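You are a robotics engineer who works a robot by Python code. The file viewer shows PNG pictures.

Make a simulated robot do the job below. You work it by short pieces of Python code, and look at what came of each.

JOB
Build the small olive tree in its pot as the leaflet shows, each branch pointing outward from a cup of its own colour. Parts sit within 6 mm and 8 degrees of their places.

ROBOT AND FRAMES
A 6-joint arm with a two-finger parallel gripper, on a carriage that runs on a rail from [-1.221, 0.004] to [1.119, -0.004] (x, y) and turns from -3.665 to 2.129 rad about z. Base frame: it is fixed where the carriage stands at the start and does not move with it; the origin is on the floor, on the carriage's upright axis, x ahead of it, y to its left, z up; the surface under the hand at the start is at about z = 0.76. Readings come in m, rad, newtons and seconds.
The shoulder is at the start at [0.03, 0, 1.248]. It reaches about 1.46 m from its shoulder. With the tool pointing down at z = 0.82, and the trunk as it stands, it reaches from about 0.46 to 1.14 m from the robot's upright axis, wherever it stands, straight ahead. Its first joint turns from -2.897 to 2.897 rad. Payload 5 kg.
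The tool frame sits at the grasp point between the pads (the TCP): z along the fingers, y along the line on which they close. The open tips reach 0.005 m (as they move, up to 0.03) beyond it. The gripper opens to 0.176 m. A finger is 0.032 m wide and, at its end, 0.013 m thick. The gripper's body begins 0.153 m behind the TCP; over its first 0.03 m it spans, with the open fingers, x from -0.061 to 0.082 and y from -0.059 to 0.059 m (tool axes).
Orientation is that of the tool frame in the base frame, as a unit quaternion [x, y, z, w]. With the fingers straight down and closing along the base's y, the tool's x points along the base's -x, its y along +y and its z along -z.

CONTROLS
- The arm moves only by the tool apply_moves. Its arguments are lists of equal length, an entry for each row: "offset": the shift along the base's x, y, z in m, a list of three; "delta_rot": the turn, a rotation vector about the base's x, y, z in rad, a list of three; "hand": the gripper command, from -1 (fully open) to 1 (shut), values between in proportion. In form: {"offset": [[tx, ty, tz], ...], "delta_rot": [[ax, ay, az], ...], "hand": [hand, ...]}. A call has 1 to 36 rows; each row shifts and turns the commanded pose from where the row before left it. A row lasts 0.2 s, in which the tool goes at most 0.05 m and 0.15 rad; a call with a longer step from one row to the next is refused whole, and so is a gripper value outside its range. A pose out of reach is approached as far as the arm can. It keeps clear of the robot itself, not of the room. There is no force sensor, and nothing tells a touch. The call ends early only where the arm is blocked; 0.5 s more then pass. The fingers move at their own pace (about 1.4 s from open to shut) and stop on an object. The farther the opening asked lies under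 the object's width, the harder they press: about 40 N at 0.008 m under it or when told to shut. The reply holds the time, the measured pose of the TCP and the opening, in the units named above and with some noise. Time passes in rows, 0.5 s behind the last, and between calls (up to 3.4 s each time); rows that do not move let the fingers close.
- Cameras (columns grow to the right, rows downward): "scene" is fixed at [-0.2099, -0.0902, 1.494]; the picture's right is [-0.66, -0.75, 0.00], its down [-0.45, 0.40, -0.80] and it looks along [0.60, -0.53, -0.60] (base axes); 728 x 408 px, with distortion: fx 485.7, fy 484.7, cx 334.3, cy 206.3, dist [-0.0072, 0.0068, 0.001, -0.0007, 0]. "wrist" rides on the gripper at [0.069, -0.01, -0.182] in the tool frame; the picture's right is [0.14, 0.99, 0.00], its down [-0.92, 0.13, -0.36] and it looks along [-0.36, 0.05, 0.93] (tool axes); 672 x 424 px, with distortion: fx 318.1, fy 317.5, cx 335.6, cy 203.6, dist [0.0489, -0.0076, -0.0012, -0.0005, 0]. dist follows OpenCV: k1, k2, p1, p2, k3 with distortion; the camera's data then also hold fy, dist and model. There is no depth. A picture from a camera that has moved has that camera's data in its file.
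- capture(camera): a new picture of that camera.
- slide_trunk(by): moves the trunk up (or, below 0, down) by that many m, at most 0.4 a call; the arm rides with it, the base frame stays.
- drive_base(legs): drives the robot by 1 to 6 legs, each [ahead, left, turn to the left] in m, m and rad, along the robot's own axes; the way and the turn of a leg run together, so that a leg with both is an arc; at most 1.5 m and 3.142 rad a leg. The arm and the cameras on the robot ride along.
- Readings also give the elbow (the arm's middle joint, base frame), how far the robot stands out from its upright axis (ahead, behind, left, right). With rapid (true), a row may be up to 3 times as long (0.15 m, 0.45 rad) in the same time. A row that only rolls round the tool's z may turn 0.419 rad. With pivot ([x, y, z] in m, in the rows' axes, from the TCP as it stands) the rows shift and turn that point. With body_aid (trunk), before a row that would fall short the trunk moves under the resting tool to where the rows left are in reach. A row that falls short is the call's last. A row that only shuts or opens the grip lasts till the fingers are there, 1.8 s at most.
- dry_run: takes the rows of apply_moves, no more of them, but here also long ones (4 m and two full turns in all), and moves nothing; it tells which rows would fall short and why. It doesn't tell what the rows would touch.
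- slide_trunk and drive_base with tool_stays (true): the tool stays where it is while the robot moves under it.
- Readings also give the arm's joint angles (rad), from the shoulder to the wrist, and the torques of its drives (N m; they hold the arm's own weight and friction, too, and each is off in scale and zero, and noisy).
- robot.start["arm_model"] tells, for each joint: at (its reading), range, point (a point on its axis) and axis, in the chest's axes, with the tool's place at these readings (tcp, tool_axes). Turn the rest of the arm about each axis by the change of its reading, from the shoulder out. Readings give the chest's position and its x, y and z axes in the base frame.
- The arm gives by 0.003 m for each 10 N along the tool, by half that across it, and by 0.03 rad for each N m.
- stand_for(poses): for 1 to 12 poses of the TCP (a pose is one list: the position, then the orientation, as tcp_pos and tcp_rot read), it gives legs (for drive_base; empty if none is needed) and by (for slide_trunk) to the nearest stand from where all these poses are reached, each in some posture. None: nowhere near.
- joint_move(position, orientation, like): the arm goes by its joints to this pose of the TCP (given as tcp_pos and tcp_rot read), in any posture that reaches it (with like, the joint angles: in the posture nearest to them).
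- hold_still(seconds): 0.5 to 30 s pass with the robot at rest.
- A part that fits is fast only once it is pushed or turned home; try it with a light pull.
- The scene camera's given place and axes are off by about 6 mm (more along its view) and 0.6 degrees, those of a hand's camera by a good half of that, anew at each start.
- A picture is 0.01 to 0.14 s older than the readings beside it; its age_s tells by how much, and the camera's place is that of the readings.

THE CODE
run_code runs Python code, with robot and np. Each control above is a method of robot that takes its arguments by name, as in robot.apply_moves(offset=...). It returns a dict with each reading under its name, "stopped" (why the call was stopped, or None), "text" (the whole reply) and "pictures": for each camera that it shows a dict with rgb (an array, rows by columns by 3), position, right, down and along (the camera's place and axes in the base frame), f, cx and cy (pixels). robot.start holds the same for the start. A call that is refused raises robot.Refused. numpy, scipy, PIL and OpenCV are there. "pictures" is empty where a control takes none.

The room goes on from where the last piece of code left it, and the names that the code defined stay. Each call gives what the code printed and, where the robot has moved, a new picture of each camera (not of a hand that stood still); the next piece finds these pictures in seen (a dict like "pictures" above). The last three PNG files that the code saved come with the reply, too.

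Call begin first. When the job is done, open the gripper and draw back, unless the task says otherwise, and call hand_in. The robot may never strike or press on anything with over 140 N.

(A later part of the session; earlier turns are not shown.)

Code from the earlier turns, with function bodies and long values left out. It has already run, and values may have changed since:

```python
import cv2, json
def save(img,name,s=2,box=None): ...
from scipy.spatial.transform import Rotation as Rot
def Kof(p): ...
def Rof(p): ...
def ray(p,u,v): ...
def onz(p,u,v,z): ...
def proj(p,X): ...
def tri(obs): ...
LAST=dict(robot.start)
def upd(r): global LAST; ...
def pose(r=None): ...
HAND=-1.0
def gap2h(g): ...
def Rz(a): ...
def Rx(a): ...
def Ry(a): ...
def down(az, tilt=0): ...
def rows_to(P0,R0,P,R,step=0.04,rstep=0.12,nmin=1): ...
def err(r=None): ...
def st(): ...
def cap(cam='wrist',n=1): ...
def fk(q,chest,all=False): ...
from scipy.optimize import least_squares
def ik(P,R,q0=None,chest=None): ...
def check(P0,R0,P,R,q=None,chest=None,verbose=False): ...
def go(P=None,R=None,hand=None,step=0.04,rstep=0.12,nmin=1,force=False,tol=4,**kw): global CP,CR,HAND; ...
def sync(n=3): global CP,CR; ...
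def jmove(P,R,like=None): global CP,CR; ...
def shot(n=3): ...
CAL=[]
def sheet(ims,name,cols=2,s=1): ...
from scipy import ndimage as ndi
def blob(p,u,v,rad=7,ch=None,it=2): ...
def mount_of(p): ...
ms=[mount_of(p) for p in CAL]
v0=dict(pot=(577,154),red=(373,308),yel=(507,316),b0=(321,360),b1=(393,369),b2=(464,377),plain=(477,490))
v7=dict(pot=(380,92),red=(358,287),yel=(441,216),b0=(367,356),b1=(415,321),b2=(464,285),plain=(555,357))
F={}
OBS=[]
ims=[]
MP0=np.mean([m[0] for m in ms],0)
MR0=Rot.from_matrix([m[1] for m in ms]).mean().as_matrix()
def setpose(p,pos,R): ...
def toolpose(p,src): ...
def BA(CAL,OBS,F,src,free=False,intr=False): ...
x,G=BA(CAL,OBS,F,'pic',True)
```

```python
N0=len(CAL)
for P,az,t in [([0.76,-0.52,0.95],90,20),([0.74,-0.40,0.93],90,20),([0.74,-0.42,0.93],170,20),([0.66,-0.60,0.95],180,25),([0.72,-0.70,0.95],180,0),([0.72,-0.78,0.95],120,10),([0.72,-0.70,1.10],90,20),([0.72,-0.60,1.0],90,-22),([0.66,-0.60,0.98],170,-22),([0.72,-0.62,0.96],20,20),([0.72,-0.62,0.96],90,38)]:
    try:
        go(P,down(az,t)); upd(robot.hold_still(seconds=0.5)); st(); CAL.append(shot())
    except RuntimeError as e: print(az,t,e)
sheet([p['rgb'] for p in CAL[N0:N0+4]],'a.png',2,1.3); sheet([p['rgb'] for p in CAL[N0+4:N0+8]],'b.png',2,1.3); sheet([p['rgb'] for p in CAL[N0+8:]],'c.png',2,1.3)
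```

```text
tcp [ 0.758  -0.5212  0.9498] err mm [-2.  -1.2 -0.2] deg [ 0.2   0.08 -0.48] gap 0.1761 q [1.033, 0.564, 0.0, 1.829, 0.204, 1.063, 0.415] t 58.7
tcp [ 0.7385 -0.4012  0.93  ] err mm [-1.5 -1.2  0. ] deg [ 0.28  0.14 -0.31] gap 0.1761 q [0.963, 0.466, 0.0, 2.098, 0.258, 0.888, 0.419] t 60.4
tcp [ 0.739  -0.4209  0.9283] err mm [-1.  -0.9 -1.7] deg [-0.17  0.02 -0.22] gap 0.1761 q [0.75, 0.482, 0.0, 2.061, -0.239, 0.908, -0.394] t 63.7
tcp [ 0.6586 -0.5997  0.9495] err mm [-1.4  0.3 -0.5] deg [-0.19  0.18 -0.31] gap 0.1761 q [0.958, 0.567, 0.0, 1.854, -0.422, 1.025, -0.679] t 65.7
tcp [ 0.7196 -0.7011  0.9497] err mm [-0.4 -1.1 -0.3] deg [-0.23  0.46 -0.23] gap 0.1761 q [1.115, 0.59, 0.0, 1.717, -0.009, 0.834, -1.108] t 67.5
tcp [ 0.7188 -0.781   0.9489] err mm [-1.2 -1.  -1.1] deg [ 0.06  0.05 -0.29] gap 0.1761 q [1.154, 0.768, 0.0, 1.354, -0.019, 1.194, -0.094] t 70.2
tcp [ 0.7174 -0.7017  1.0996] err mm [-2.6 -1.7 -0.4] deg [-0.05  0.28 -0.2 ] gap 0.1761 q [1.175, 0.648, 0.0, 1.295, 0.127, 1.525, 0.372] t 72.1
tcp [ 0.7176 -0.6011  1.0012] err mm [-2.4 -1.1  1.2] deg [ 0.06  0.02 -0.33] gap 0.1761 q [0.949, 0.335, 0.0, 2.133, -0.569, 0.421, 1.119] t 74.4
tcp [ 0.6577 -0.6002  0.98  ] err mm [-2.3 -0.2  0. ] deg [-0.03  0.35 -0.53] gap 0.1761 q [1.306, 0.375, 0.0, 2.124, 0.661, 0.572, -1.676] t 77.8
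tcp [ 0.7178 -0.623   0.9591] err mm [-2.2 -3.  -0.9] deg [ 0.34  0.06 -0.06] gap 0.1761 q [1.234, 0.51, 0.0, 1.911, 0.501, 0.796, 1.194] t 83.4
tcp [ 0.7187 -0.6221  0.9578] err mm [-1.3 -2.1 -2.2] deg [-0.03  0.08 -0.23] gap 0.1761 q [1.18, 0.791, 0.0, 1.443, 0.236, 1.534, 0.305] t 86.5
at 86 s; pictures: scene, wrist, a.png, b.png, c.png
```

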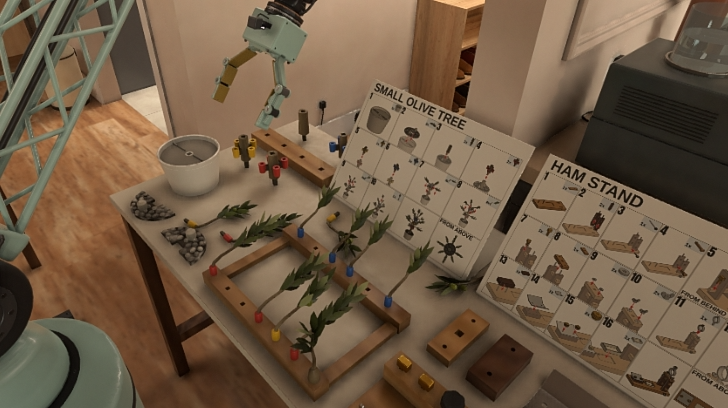

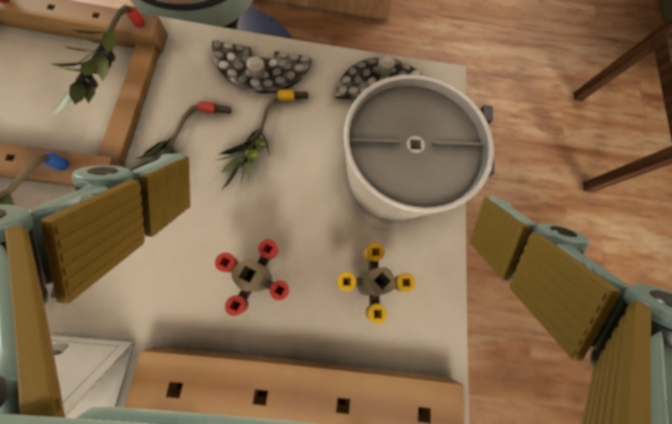

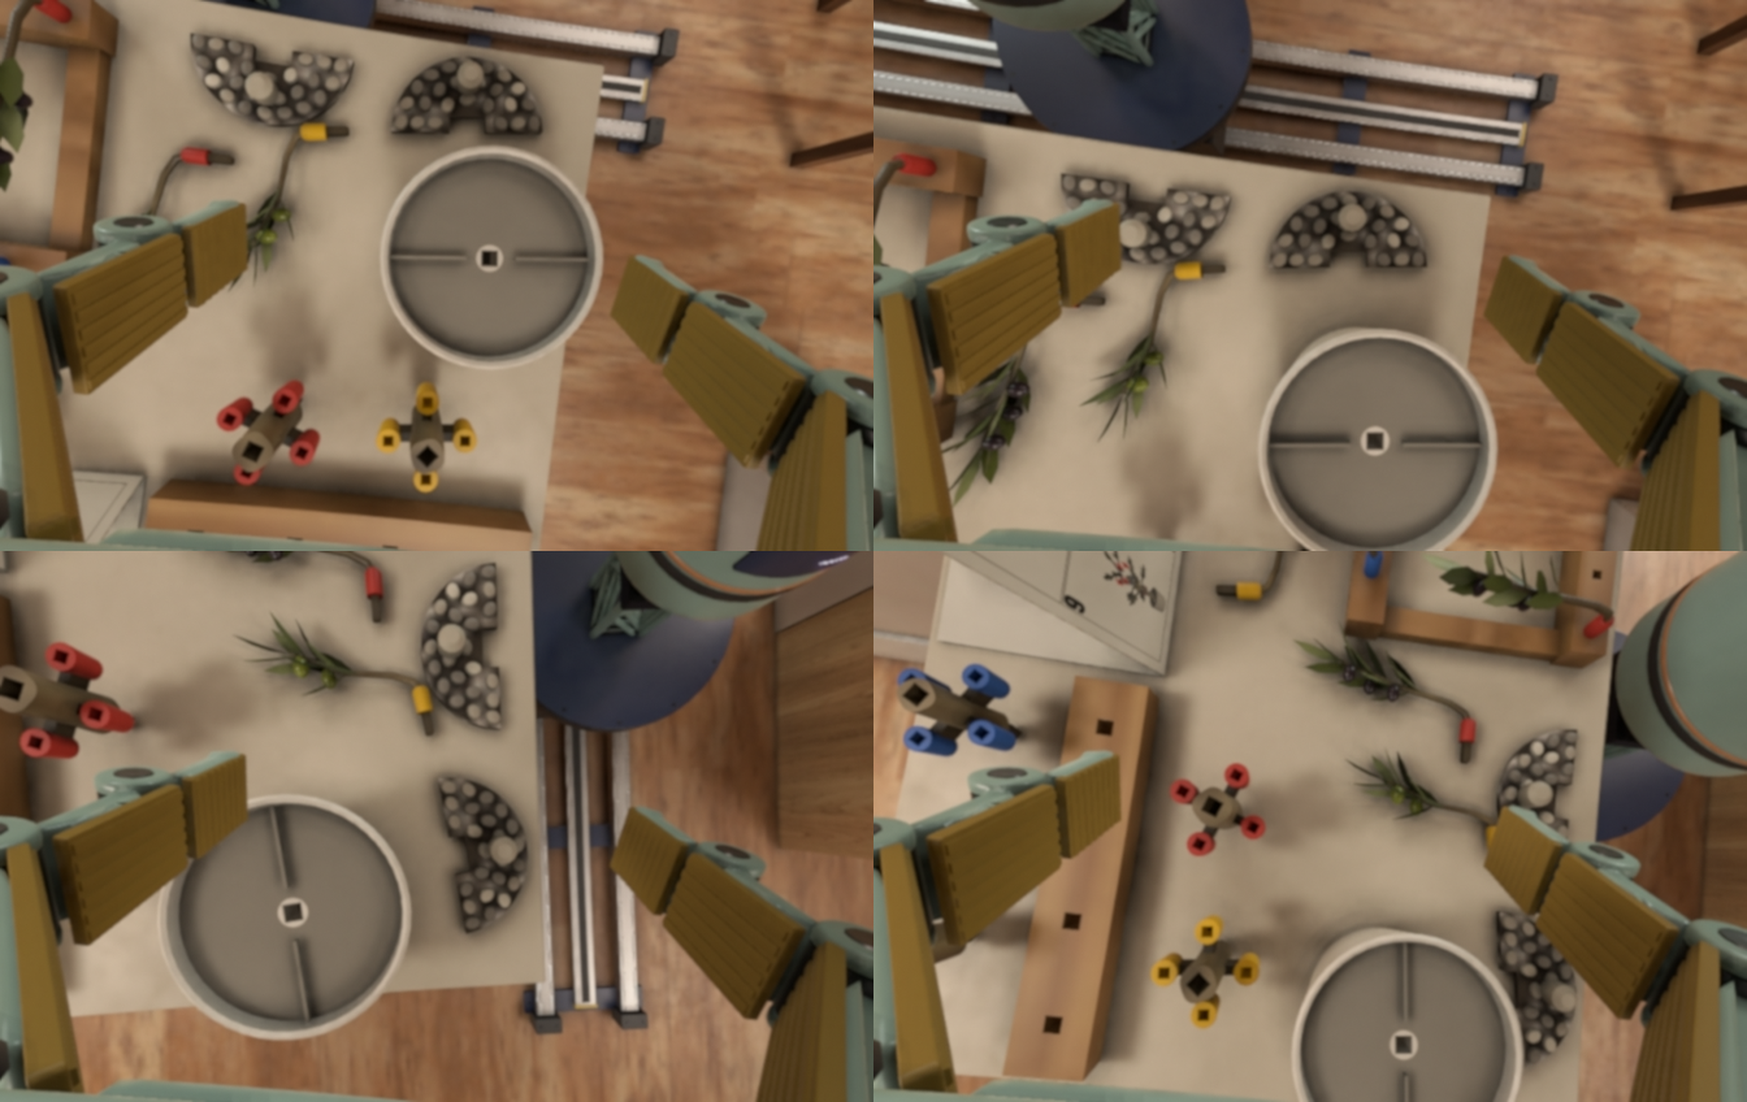

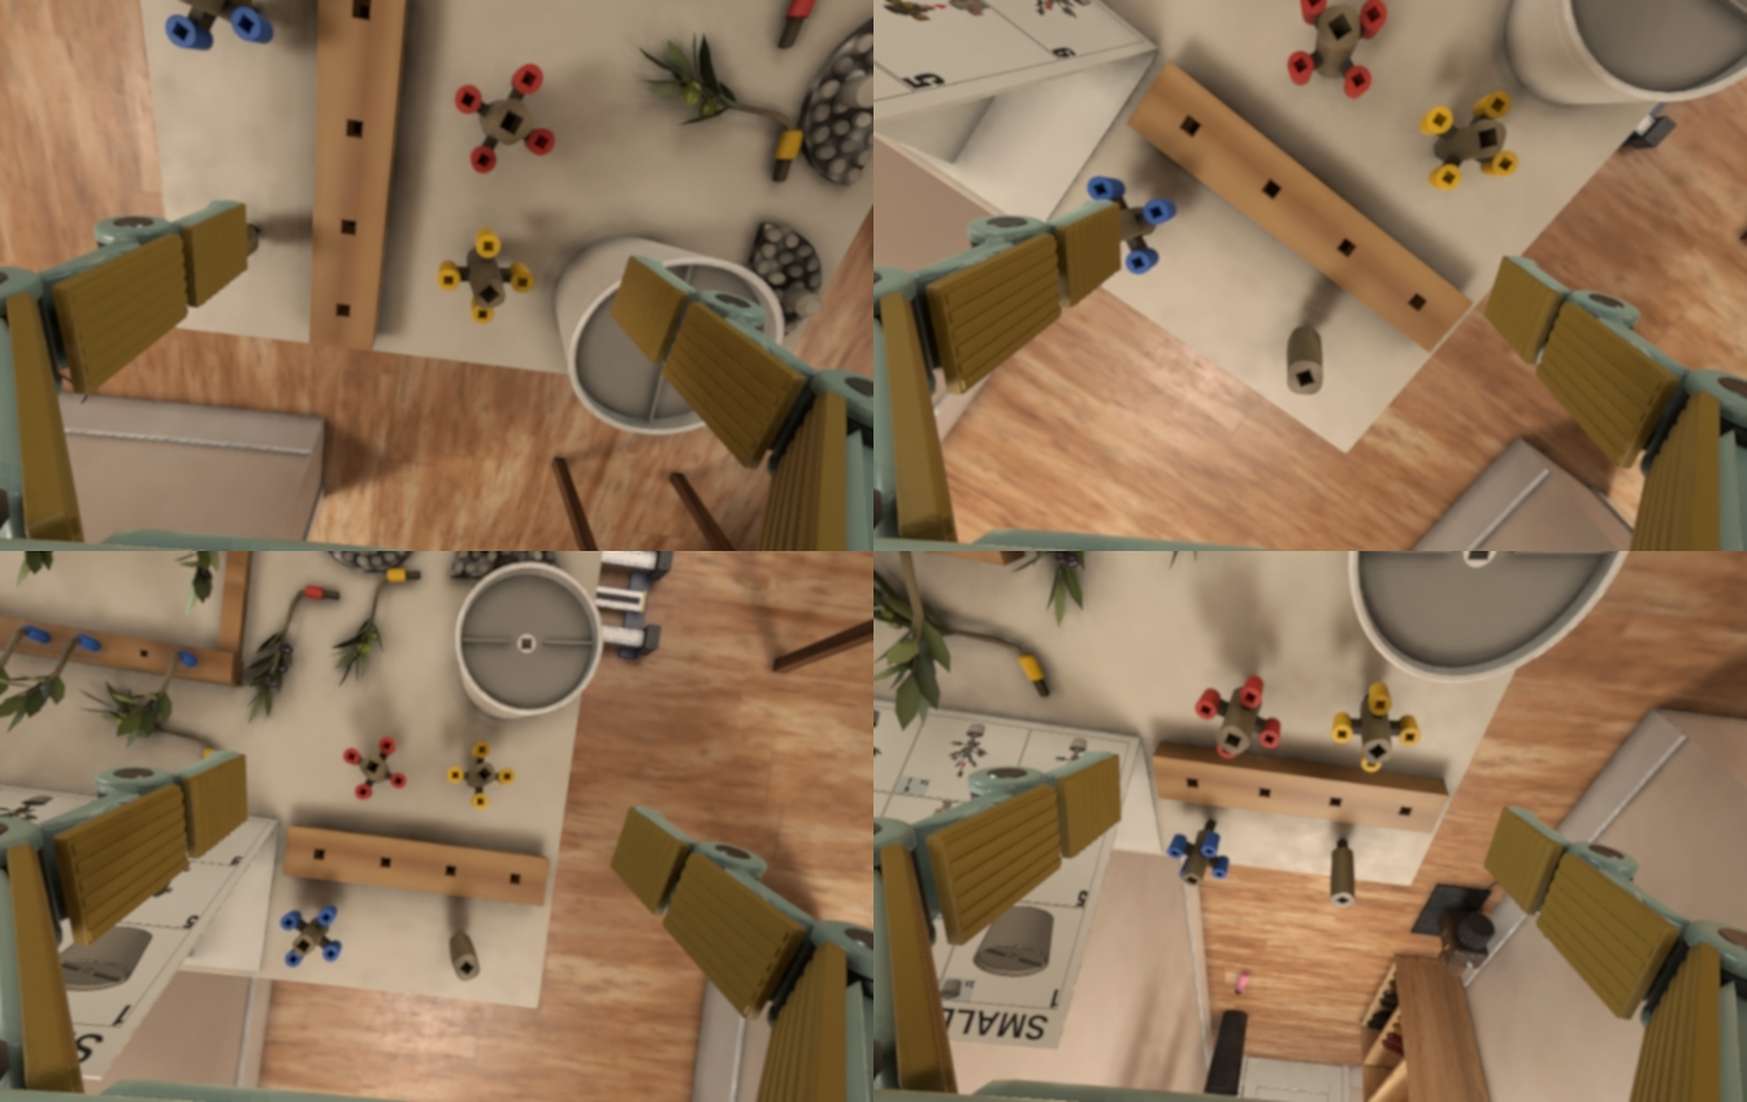

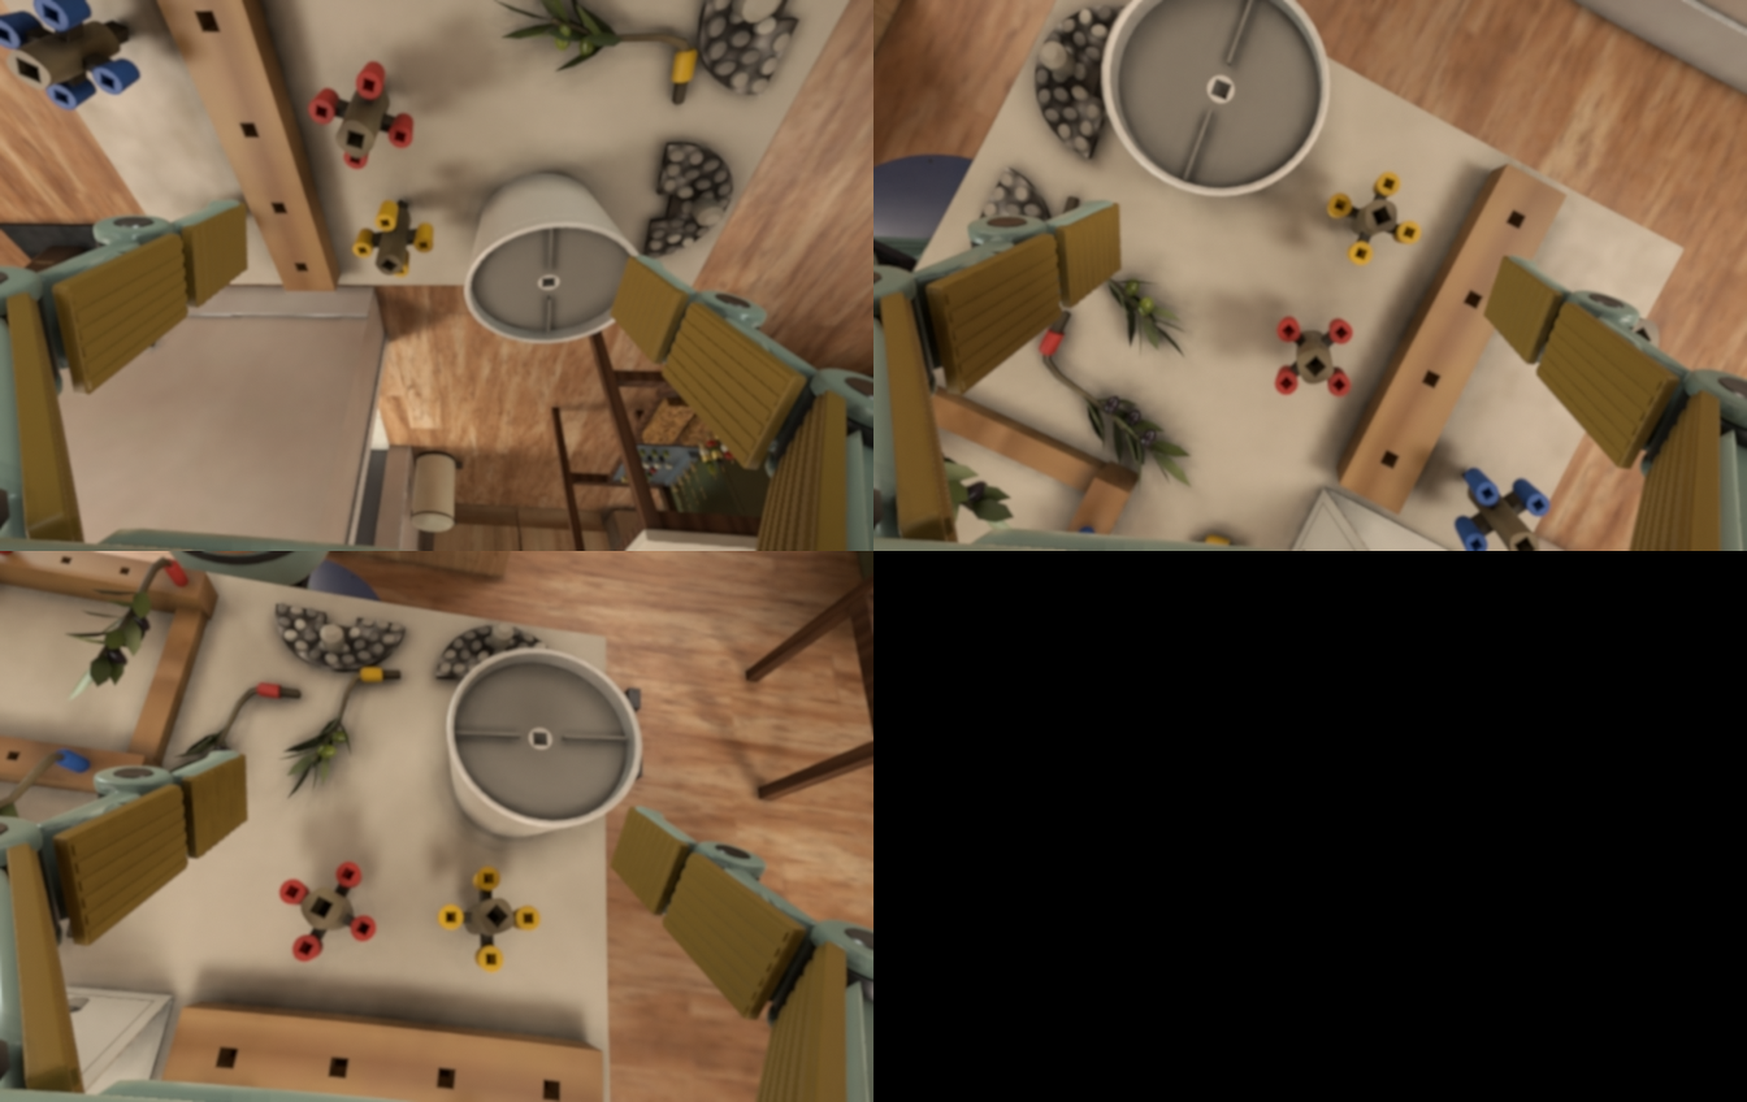

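```python
F=dict(G)
p=CAL[N0+3]
F['blue']=onz(p,(917-874)/1.3,(693-551)/1.3,0.857)
for i,(u,v) in enumerate([(975,675),(918,738),(983,735)]): F['u%d'%i]=onz(p,(u-874)/1.3,(v-551)/1.3,0.833)
F['u3']=F['u0']+F['u1']-F['u2']
print({k:F[k] for k in ['blue','u0','u1','u2','u3']})
# finger mask for the open hand
FM=np.zeros((424,672),np.uint8)
cv2.fillPoly(FM,[np.array([(0,198),(70,190),(72,163),(130,160),(194,148),(196,212),(148,245),(62,310),(70,410),(215,402),(470,424),(0,424)]),np.array([(466,240),(482,192),(520,205),(590,228),(592,252),(672,283),(672,424),(580,424),(585,362),(503,285)])],1)
def getobs(CAL,F,mp=np.zeros(3),mr=np.zeros(3),tol=4,mask=FM):
    OBS=[]
    for j,p in enumerate(CAL):
        P,R=toolpose(p,'pic'); c=setpose(p,P+R@(MP0+mp),R@MR0@Rot.from_rotvec(mr).as_matrix())
        for k,X in F.items():
            if (X-c['position'])@c['along']<0.05: continue
            u,v=proj(c,X)[0]
            if not(0<u<671 and 0<v<423) or (mask is not None and mask[int(v),int(u)]): continue
            d=np.linalg.norm(X-c['position'])
            b=blob(p,u,v,int(round(np.clip((0.0095 if len(k)==2 and k[0] in 'ryu' else 0.012)*318/d,6,16))))
            if b and np.hypot(b[0]-u,b[1]-v)<tol: OBS.append((j,k,b[0],b[1]))
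    return OBS
OBS=getobs(CAL,F,x[:3],x[3:6],5);print(len(OBS))
for src in ['pic','tcp','cmd']: x,G=BA(CAL,OBS,F,src)
x,G=BA(CAL,OBS,G,'tcp',True)
x,G=BA(CAL,OBS,G,'pic',True,True)
for k in G: print(k,G[k],sum(o[1]==k for o in OBS))
```

```text
{'blue': array([ 0.6068, -0.8599,  0.857 ]), 'u0': array([ 0.5822, -0.8461,  0.833 ]), 'u1': array([ 0.6325, -0.875 ,  0.833 ]), 'u2': array([ 0.6242, -0.8343,  0.833 ]), 'u3': array([ 0.5905, -0.8868,  0.833 ])}
277
pic False rms 0.653 med 0.415 dp [ 1.16 -0.41  2.69] dr [-0.179  0.01  -0.161] [-0.  0. -0.]
tcp False rms 0.525 med 0.283 dp [ 1.77 -0.25  2.85] dr [-0.193 -0.006 -0.031] [ 0.  0. -0.]
cmd False rms 0.653 med 0.391 dp [1.41 1.48 2.36] dr [-0.139 -0.319  0.143] [-0.  0. -0.]
tcp True rms 0.215 med 0.052 dp [1.84 0.4  3.25] dr [-0.201 -0.101  0.034] [-0.  0. -0.]
[[ 0.3409 -0.0579 -0.19   -0.0251  0.0023  0.0361]
 [ 0.4087  0.0678 -0.2081  0.0205 -0.0008  0.0647]
 [ 0.358   0.1824  0.0791  0.0018  0.0017  0.0496]
 [ 0.2576  0.1184  0.0874  0.0259  0.0168  0.0576]
 [ 0.1132  0.3214 -0.2463  0.0841 -0.0049  0.0053]
 [-0.0328  0.4473 -0.4681  0.0527 -0.0264 -0.0274]
 [-0.9848 -0.3488  0.4797 -0.0377  0.0318 -0.0598]
 [-0.4417 -0.6208  0.044   0.0169  0.0014 -0.0925]
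 [ 0.1551 -0.2496 -0.303   0.0252 -0.0714  0.0095]
 [-0.1973  0.0531 -0.0723  0.0064  0.0104 -0.0096]
 [ 0.2219  0.2465  0.2189  0.0016 -0.0233 -0.0767]
 [ 0.1951 -0.8949 -0.5892 -0.0037  0.0088  0.1384]
 [-0.4319 -0.1969  0.017   0.0108 -0.0411  0.0012]
 [-0.5764  0.5095  0.813   0.0041  0.014  -0.0072]
 [-0.0483  0.0517  0.7702 -0.0191  0.0342 -0.0257]
 [ 0.6543 -0.0833 -0.5183  0.0139 -0.0066 -0.0833]
 [-0.343  -0.5642 -0.5477 -0.0365 -0.0153  0.1083]
 [-0.0528  0.4339 -0.0292  0.0417 -0.0089 -0.1139]
 [ 0.146   0.3334  1.2416 -0.0724  0.1055  0.0928]]
pic True rms 0.213 med 0.053 dp [ 1.66 -0.29  2.03] dr [-0.164 -0.096 -0.087] [ 0.0014 -0.0012 -0.0009]
[[ 0.7873 -0.1002 -0.7827  0.0932 -0.0755  0.0071]
 [ 0.7556 -0.5573 -0.8023 -0.0238 -0.0137  0.0248]
 [ 0.101   0.2068  0.1688 -0.001   0.0209  0.0842]
 [-0.2548  0.5861 -0.0347  0.059   0.0481  0.0277]
 [-0.0831 -0.6639  0.2771 -0.0012 -0.0283 -0.034 ]
 [ 0.7199  0.0589 -0.1778 -0.0465 -0.0815 -0.165 ]
 [ 0.0714  0.1275 -0.0198  0.0314 -0.0382  0.0236]
 [-0.8499  0.2521 -0.1463  0.0263  0.0485 -0.0486]
 [ 0.4664 -0.0187 -0.2406  0.0437 -0.0853  0.0198]
 [-0.3733  0.1541 -0.1572  0.0153  0.0191 -0.0157]
 [ 0.7159 -0.7431  0.1949 -0.0265 -0.0551  0.001 ]
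 [-0.8665  0.6504  0.3409  0.0127 -0.      0.0856]
 [ 0.3109 -0.5192 -0.1544 -0.0129 -0.0426  0.0149]
 [-0.2192  0.2841 -0.4379 -0.0088  0.0452  0.0512]
 [-0.0506 -0.0044  0.2512 -0.0278  0.0242 -0.0526]
 [ 0.905  -0.1412  0.7311 -0.0688 -0.0145 -0.013 ]
 [-1.2028 -0.0919 -0.6054 -0.0198  0.0528  0.0317]
 [-0.5299 -0.0091  0.9893  0.0057  0.0108  0.0312]
 [-0.5271  0.3759  0.7359 -0.0257  0.2348 -0.0107]]
pot [ 0.7984 -0.5144  0.85  ] 16
red [ 0.6535 -0.6647  0.8558] 17
yel [ 0.7714 -0.657   0.856 ] 17
b0 [ 0.5956 -0.7727  0.7898] 11
b1 [ 0.6756 -0.7729  0.79  ] 14
b2 [ 0.7555 -0.7732  0.7902] 14
plain [ 0.7796 -0.8643  0.8563] 7
b3 [ 0.8353 -0.7734  0.7904] 12
r0 [ 0.6265 -0.6548  0.8319] 17
r1 [ 0.6633 -0.6377  0.8318] 17
r2 [ 0.6808 -0.6746  0.8322] 18
r3 [ 0.6436 -0.6919  0.8325] 16
y0 [ 0.7685 -0.6281  0.8324] 17
y1 [ 0.7429 -0.6598  0.8321] 17
y2 [ 0.8004 -0.6538  0.8322] 16
y3 [ 0.7745 -0.6855  0.8322] 17
blue [ 0.6061 -0.86    0.856 ] 6
u0 [ 0.5814 -0.8455  0.8319] 7
u1 [ 0.6312 -0.8747  0.8322] 10
u2 [ 0.621  -0.8351  0.8321] 8
u3 [ 0.5917 -0.8849  0.8333] 3
at 86 s; pictures: none, as the robot has not moved
```

```python
_tp=toolpose
def toolpose(p,src='avg'):
    if src!='avg': return _tp(p,src)
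    a=_tp(p,'pic');b=_tp(p,'tcp')
    return (a[0]+b[0])/2,Rot.from_matrix([a[1],b[1]]).mean().as_matrix()
x,G=BA(CAL,OBS,G,'avg',True)
MP=MP0+x[:3];MR=MR0@Rot.from_rotvec(x[3:6]).as_matrix()
def calib(p,d=None):
    P,R=toolpose(p,'avg')
    if d is not None: P=P+d[:3];R=Rot.from_rotvec(d[3:]).as_matrix()@R
    c=setpose(p,P+R@MP,R@MR);c['T']=(P,R);return c
CC=[calib(p,x[9+3*len(G)+6*j:15+3*len(G)+6*j]) for j,p in enumerate(CAL)]
def plane(c,O,U,V,half,res=0.0002,grid=0.01,hv=None):
    hv=hv or half
    a=np.arange(-half,half,res)+res/2;b=np.arange(-hv,hv,res)+res/2
    A,B=np.meshgrid(a,-b)
    X=np.array(O)+A[...,None]*np.array(U)+B[...,None]*np.array(V)
    cc=(X.reshape(-1,3)-c['position'])@Rof(c); xn=cc[:,0]/cc[:,2];yn=cc[:,1]/cc[:,2]
    k1,k2,p1,p2,k3=c['dist'];r2=xn**2+yn**2;s=1+k1*r2+k2*r2**2
    u=c['f']*(xn*s+2*p1*xn*yn+p2*(r2+2*xn**2))+c['cx'];v=c['fy']*(yn*s+p1*(r2+2*yn**2)+2*p2*xn*yn)+c['cy']
    im=cv2.remap(c['rgb'],u.reshape(A.shape).astype(np.float32),v.reshape(A.shape).astype(np.float32),cv2.INTER_CUBIC)
    if grid:
        H,W=im.shape[:2]
        for i in range(-int(half/grid),int(half/grid)+1):
            for j in range(-int(hv/grid),int(hv/grid)+1):
                cv2.drawMarker(im,(int(round(W/2+i*grid/res)),int(round(H/2-j*grid/res))),(0,255,255) if i or j else (255,0,255),cv2.MARKER_CROSS,5 if i or j else 13,1)
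    return im
def ortho(c,O,half,res=0.0002,grid=0.01,az=0,hv=None): return plane(c,O,Rz(az)[:,0],Rz(az)[:,1],half,res,grid,hv)
def side(c,O,half,res=0.0002,grid=0.01,hv=None):
    d=np.array(O)-c['position'];d[2]=0;d/=np.linalg.norm(d)
    return plane(c,O,np.cross(d,[0,0,1]),[0,0,1],half,res,grid,hv)
for k in G: print(k,G[k])
sheet([ortho(CC[8],G['pot'],0.09,0.00025),ortho(CC[9],G['pot'],0.09,0.00025),ortho(CC[9],[0.77,-0.38,0.765],0.09,0.00025),ortho(CC[10],[0.62,-0.39,0.765],0.09,0.00025)],'a.png',2,1)
sheet([ortho(CC[12],G['red'],0.045,0.00015),ortho(CC[18],G['yel'],0.045,0.00015),ortho(CC[11],G['blue'],0.045,0.00015),ortho(CC[13],G['plain'],0.045,0.00015)],'b.png',2,1)
sheet([side(CC[10],G['red']-[0,0,.046],0.06,0.0002),side(CC[7],G['plain']-[0,0,.046],0.06,0.0002),side(CC[11],G['blue']-[0,0,.046],0.06,0.0002),side(CC[15],G['plain']-[0,0,.046],0.06,0.0002)],'c.png',2,1)
```

```text
avg True rms 0.214 med 0.05 dp [1.58 0.22 2.76] dr [-0.185 -0.088 -0.02 ] [-0. -0.  0.]
[[ 0.5785 -0.0838 -0.5407  0.0339 -0.0406  0.0296]
 [ 0.6055 -0.2443 -0.5252  0.0029 -0.0125  0.0514]
 [ 0.2424  0.2383  0.184  -0.0032  0.0107  0.0665]
 [ 0.0243  0.3626  0.0518  0.0425  0.0308  0.0449]
 [ 0.0543 -0.1406 -0.0089  0.0387 -0.0141 -0.0121]
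 [ 0.3284  0.2397 -0.349   0.0085 -0.055  -0.0907]
 [-0.3972 -0.0784  0.2275  0.0022  0.0077 -0.0224]
 [-0.6039 -0.1974 -0.0952  0.0264  0.0273 -0.0695]
 [ 0.3369 -0.1002 -0.2788  0.0368 -0.0793  0.0179]
 [-0.2687  0.1445 -0.1286  0.0133  0.0147 -0.0106]
 [ 0.4711 -0.2454  0.2413 -0.0163 -0.0399 -0.0362]
 [-0.3012 -0.092  -0.1212 -0.0021  0.0121  0.112 ]
 [-0.0707 -0.3745 -0.0475 -0.0018 -0.04    0.0071]
 [-0.4345  0.3907  0.1457 -0.009   0.024   0.018 ]
 [-0.0229  0.0089  0.4181 -0.0269  0.0185 -0.0414]
 [ 0.7772 -0.0934  0.0778 -0.0363 -0.0166 -0.0355]
 [-0.7983 -0.3035 -0.4936 -0.0247  0.0255  0.0704]
 [-0.2684  0.2196  0.4192  0.0311 -0.0005 -0.0432]
 [-0.1987  0.3854  0.9728 -0.0513  0.1635  0.0376]]
pot [ 0.7989 -0.5141  0.8496]
red [ 0.6538 -0.6644  0.8552]
yel [ 0.7719 -0.6568  0.8554]
b0 [ 0.5957 -0.7723  0.7892]
b1 [ 0.6757 -0.7727  0.7893]
b2 [ 0.7558 -0.7732  0.7895]
plain [ 0.7798 -0.8643  0.8558]
b3 [ 0.8357 -0.7735  0.7896]
r0 [ 0.6268 -0.6544  0.8313]
r1 [ 0.6636 -0.6373  0.8313]
r2 [ 0.6811 -0.6742  0.8315]
r3 [ 0.6439 -0.6915  0.8319]
y0 [ 0.769  -0.6278  0.8317]
y1 [ 0.7433 -0.6595  0.8315]
y2 [ 0.8009 -0.6536  0.8316]
y3 [ 0.7749 -0.6854  0.8315]
blue [ 0.6062 -0.8596  0.8556]
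u0 [ 0.5815 -0.8451  0.8314]
u1 [ 0.6313 -0.8745  0.8317]
u2 [ 0.6211 -0.8349  0.8316]
u3 [ 0.5917 -0.8846  0.8328]
at 86 s; pictures: a.png, b.png, c.png
```

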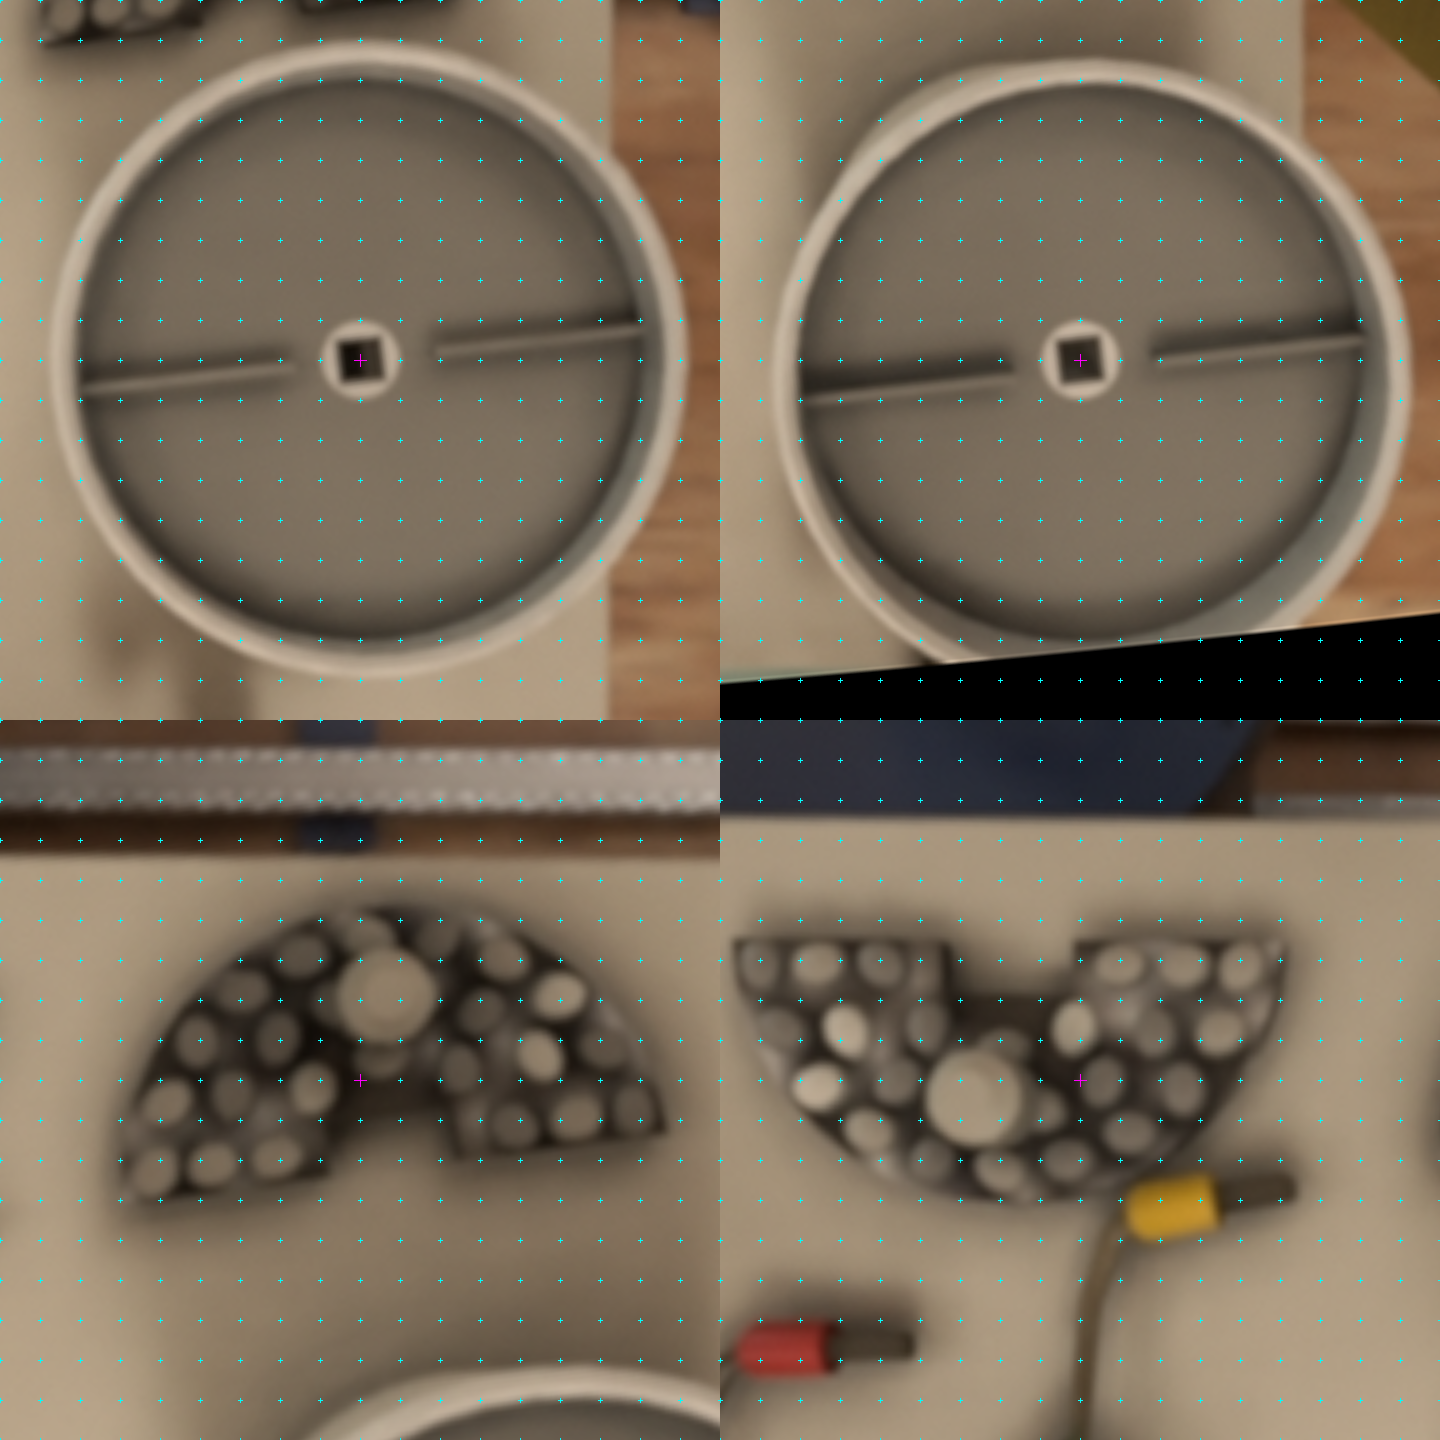

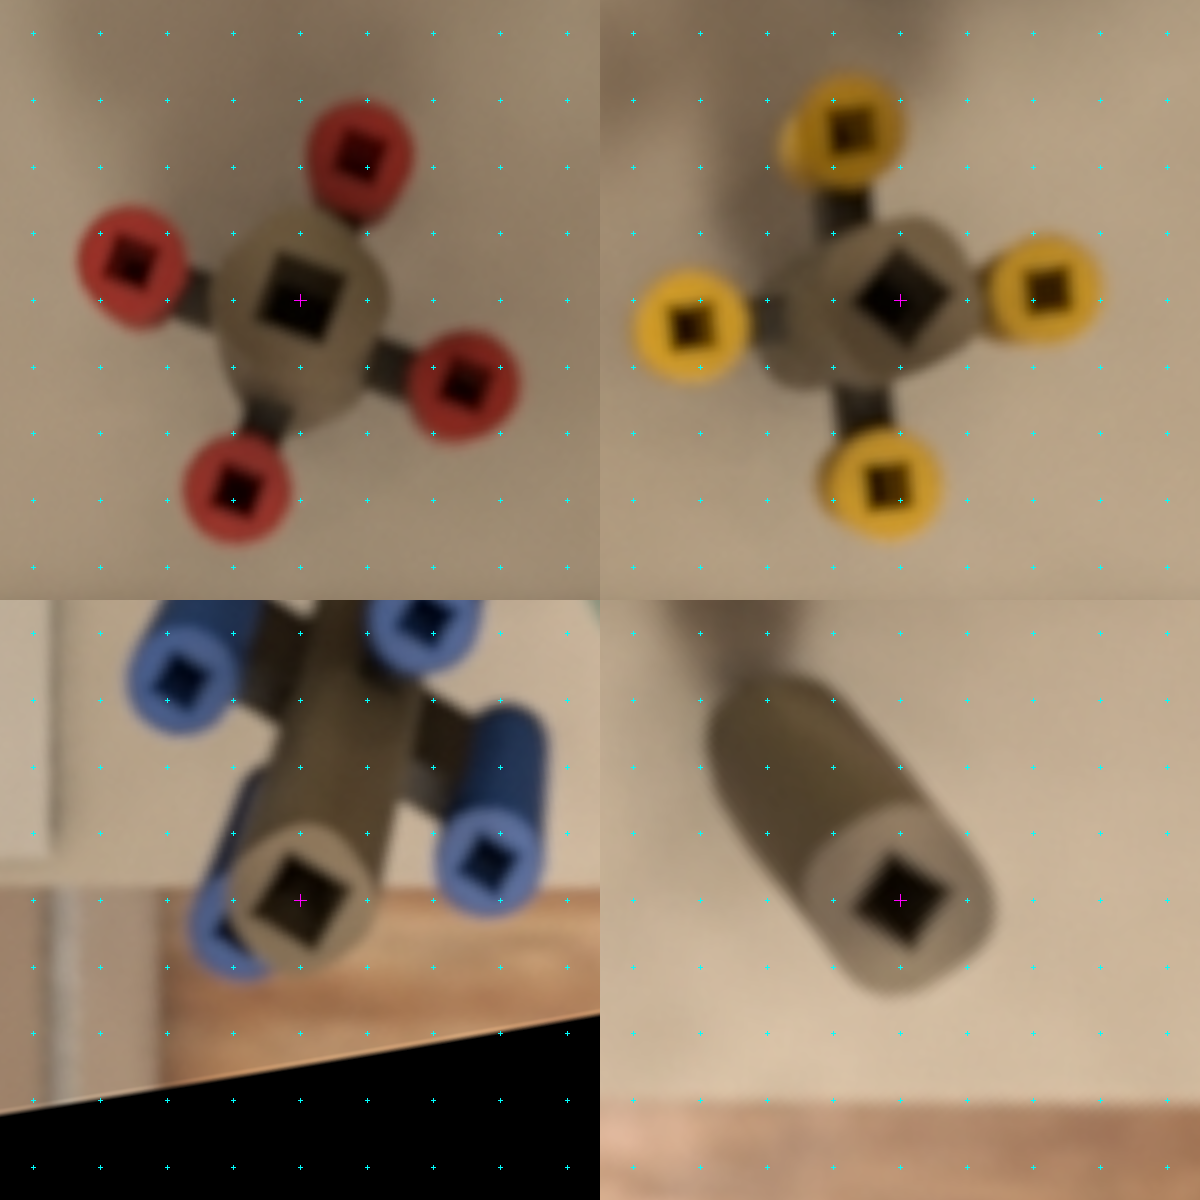

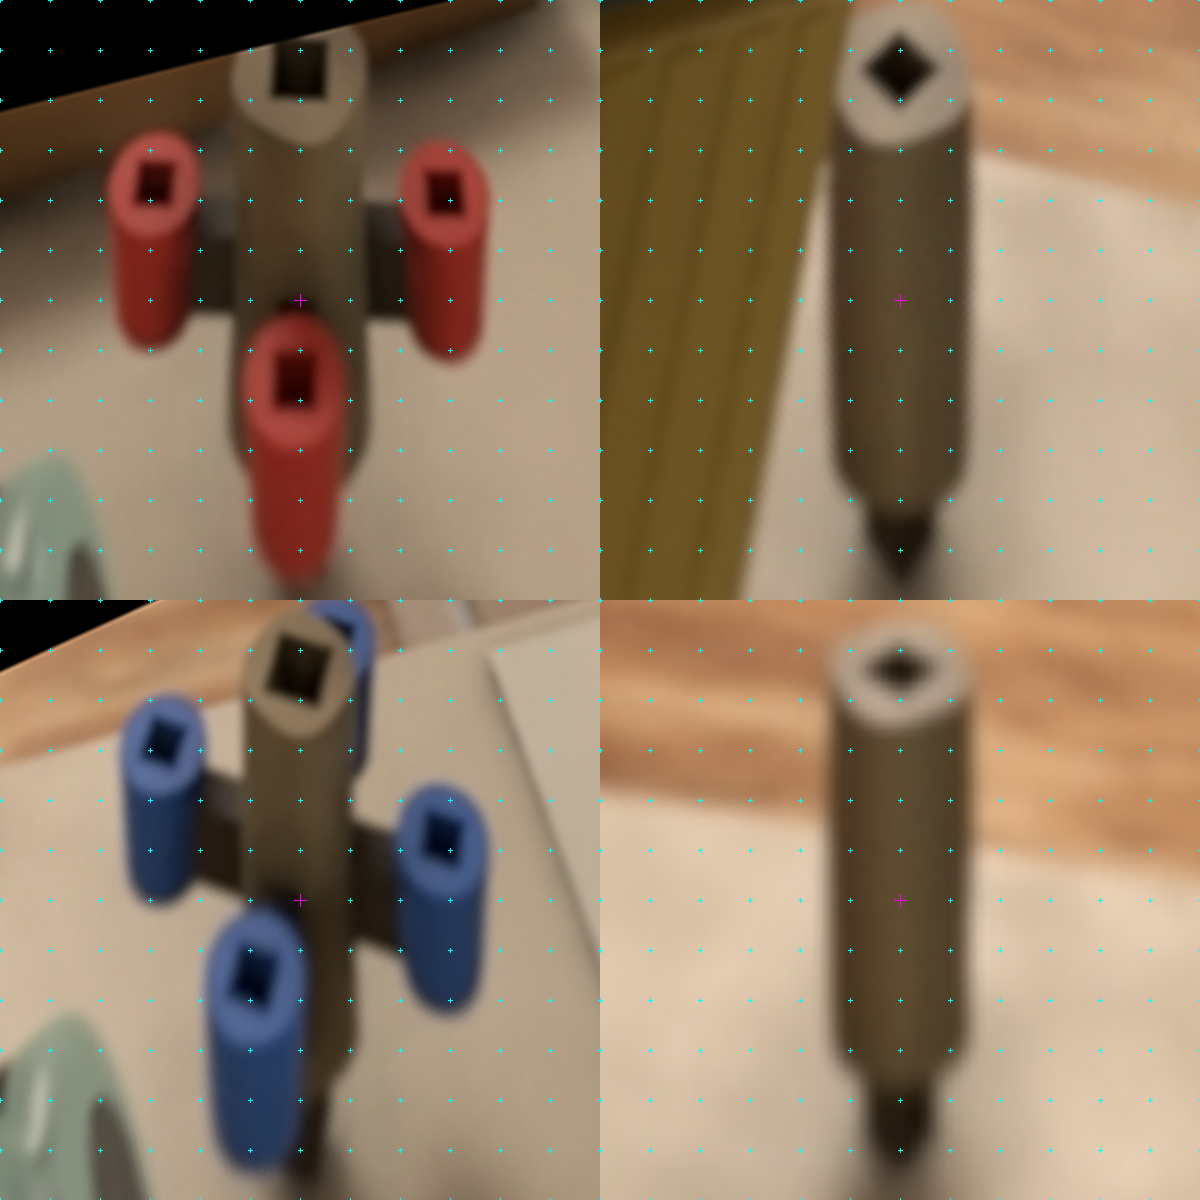

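```python
def visible(c,X,mask=FM,m=12):
    if (np.array(X)-c['position'])@c['along']<0.05: return False
    u,v=proj(c,X)[0]
    return m<u<672-m and m<v<424-m and (mask is None or not mask[int(v)-m:int(v)+m,int(u)-m:int(u)+m].any())
def sweep(ref,X0,others,half=0.012,zs=None):
    o=ref['position'];d=np.array(X0)-o;out=[]
    for z in zs:
        X=o+d*(z-o[2])/d[2]
        a=ortho(ref,X,half,0.0004,0).astype(float).mean(2);a=a-a.mean();s=[]
        for c in others:
            b=ortho(c,X,half,0.0004,0).astype(float).mean(2);b=b-b.mean();s.append((a*b).sum()/np.sqrt((a*a).sum()*(b*b).sum()+1e-9))
        out.append((np.mean(s),X))
    return max(out,key=lambda t:t[0])
def sw(ri,X0,half,z0,z1,ids):
    oth=[CC[i] for i in ids if i!=ri and visible(CC[i],X0)]
    s,X=sweep(CC[ri],X0,oth,half,np.arange(z0,z1,0.0005)); print(len(oth),round(s,3),X); return X
def o2w(O,px,py,res,half): return np.array(O)+[(px*res-half),(half-py*res),0]
A=[0.77,-0.38,0.765];B=[0.62,-0.39,0.765]
ids=[1,4,5,7,8,9,10,11,17,18,3]
kA=sw(9,o2w(A,386,995-720,.00025,.09),0.013,0.76,0.81,ids)
kB=sw(10,o2w(B,973-720,1098-720,.00025,.09),0.013,0.76,0.81,ids)
print('corners')
cs=[]
for ri,O,px,py in [(9,A,665,1133-720),(9,A,122,1205-720),(10,B,735-720,940-720),(10,B,1290-720,940-720),(10,B,948-720,942-720),(10,B,1075-720,940-720)]:
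    cs.append(sw(ri,o2w(O,px,py,.00025,.09),0.006,0.755,0.79,[1,4,5,7,8,9,10,3]))
print('pebble');sw(9,o2w(A,560,995-720,.00025,.09),0.008,0.755,0.80,[1,4,8,9,10,3])
print('rim')
for px,py in [(360,50),(62,360),(360,665),(675,360)]: sw(8,o2w(G['pot'],px,py,.00025,.09),0.005,0.845,0.88,range(19))
print('rib');sw(8,o2w(G['pot'],440,352,.00025,.09),0.005,0.835,0.88,range(19))
print('table corner');sw(9,onz(CC[9],(1488-874)/1.3,197/1.3,0.76),0.008,0.74,0.78,[1,3,4,8,18])
sheet([side(CC[3],kA-[0,0,0.01],0.06,0.0002),side(CC[18],kB-[0,0,0.01],0.06,0.0002),side(CC[16],G['pot'],0.09,0.0003),side(CC[17],kA-[0,0,0.01],0.06,0.0002)],'c.png',2,1)
```

```text
9 0.783 [ 0.7736 -0.3611  0.7865]
6 0.895 [ 0.6016 -0.3966  0.7865]
corners
4 0.659 [ 0.8469 -0.3932  0.763 ]
7 0.896 [ 0.7104 -0.4113  0.763 ]
5 0.977 [ 0.5349 -0.3554  0.767 ]
5 0.929 [ 0.6734 -0.3561  0.7705]
4 0.976 [ 0.5862 -0.3551  0.763 ]
5 0.989 [ 0.6195 -0.3555  0.7675]
pebble
5 0.946 [ 0.8187 -0.3593  0.77  ]
rim
12 0.947 [ 0.797  -0.4397  0.861 ]
15 0.976 [ 0.7254 -0.5142  0.861 ]
17 0.976 [ 0.7969 -0.5874  0.8615]
11 0.964 [ 0.8729 -0.5142  0.8605]
rib
14 0.713 [ 0.8173 -0.5122  0.8565]
table corner
4 0.842 [ 0.8941 -0.3259  0.76  ]
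at 86 s; pictures: c.png
```

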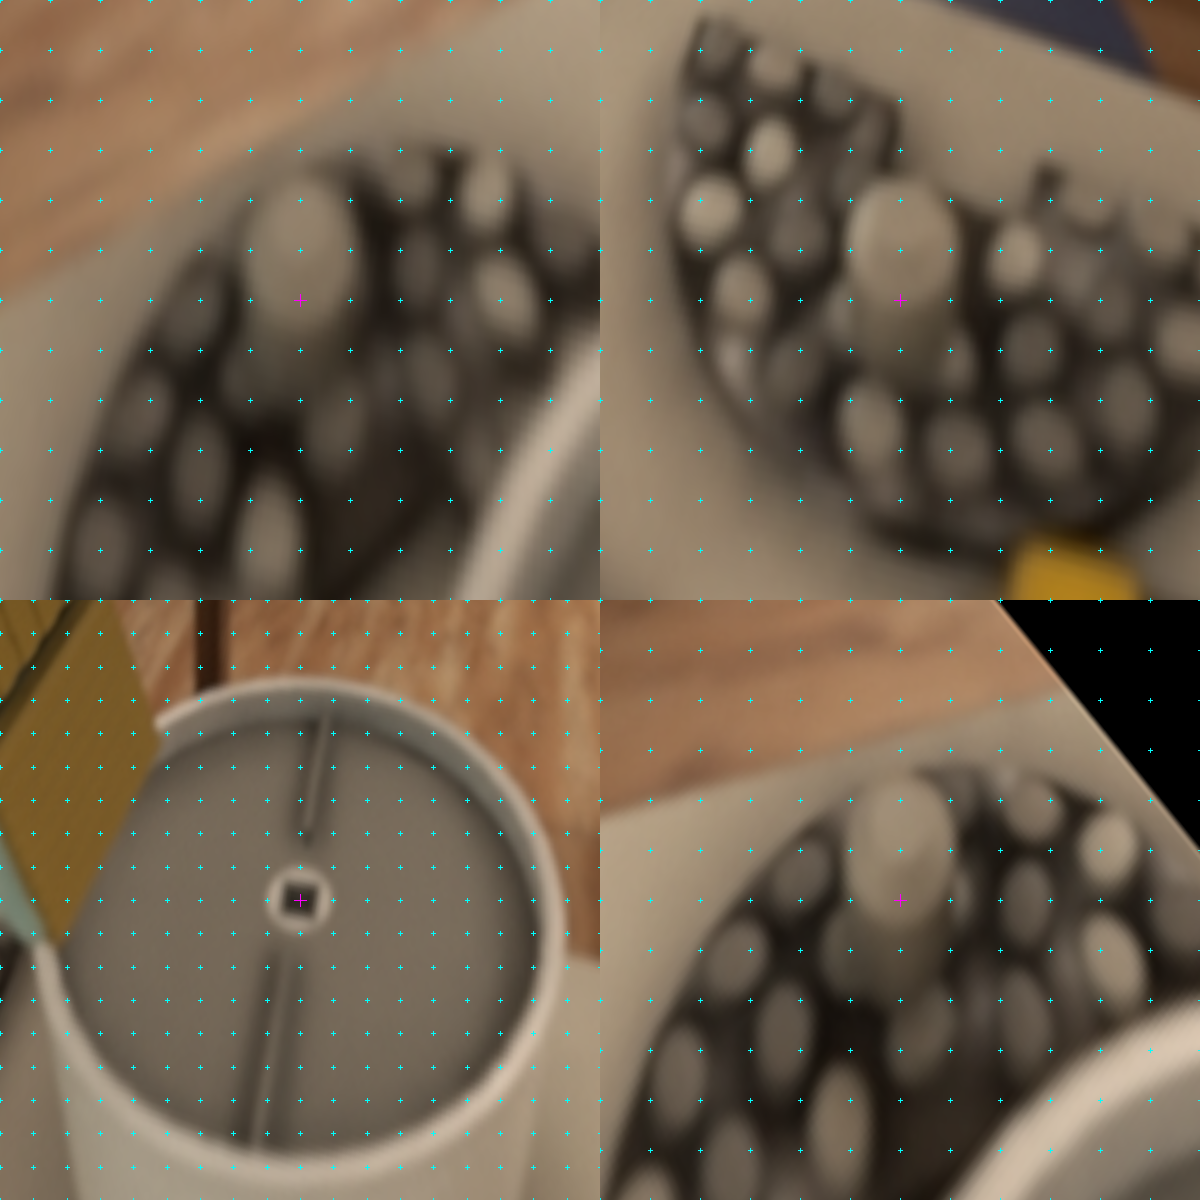

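```python
def grip(g=None,hand=None):
    global HAND
    HAND=gap2h(g) if hand is None else hand
    r=upd(robot.apply_moves(offset=[[0,0,0]],delta_rot=[[0,0,0]],hand=[HAND]))
    return r['finger_gap']
go([0.72,-0.60,1.0],down(90,0))
FP={}
for g in [0.1,0.06,0.04,0.025,0.014,0.0]:
    gg=grip(g); upd(robot.hold_still(seconds=0.5)); p=shot(); p['gap']=LAST['finger_gap']; FP[g]=p; print(g,gg,p['gap'],pose()[0])
def toolcam(p): return setpose(p,MP,MR)
sheet([FP[g]['rgb'] for g in FP],'a.png',2,1.2)
ims=[]
for g in [0.1,0.06,0.04,0.025]:
    p=FP[g]
    for s in (1,-1): ims.append(plane(toolcam(p),[0,s*p['gap']/2,0],[1,0,0],[0,0,1],0.03,0.00015,0.01,0.05))
sheet(ims,'b.png',4,1)
```

```text
LARGE ERR (array([-2.9, -2.8, -2.4]), array([ 0.081 , -0.081 , -0.1621])) clock: 88.1
tcp_pos: [0.7171, -0.6028, 0.9976]
tcp_rot: [0.708, 0.706, 0.001, 0.0]
finger_gap: 0.1761
joint angles: [1.058, 0.436, 0.0, 1.887, 0.0, 0.819, 0.515]
joint torques: [-1.06, -49.44, 0.71, -25.25, 0.27, -0.43, -0.23]
elbow: [0.5334, -0.2774, 1.6191]
joints allow a turn about the tool's z of: [2.443, -3.491]
trunk travel left (down, up): [-0.015, 0.335]
robot x, y, heading: [0.3527, 0.0008, -0.003]
stands out: [0.998, 1.802, 0.336, 0.672]
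chest position: [0.3509, -0.002, 1.0506]
chest axes: [[1.0, -0.0016, 0.0], [0.0016, 1.0, 0.0002], [0.0, -0.0002, 1.0]]
Traceback (most recent call last):
  File "code17", line 7, in <module>
    go([0.72,-0.60,1.0],down(90,0))
    ~~^^^^^^^^^^^^^^^^^^^^^^^^^^^^^
  File "code7", line 29, in go
    print('LARGE ERR',e,r['text']); raise RuntimeError('large error')
                                    ^^^^^^^^^^^^^^^^^^^^^^^^^^^^^^^^^
RuntimeError: large error
at 88 s; pictures: scene, wrist
```

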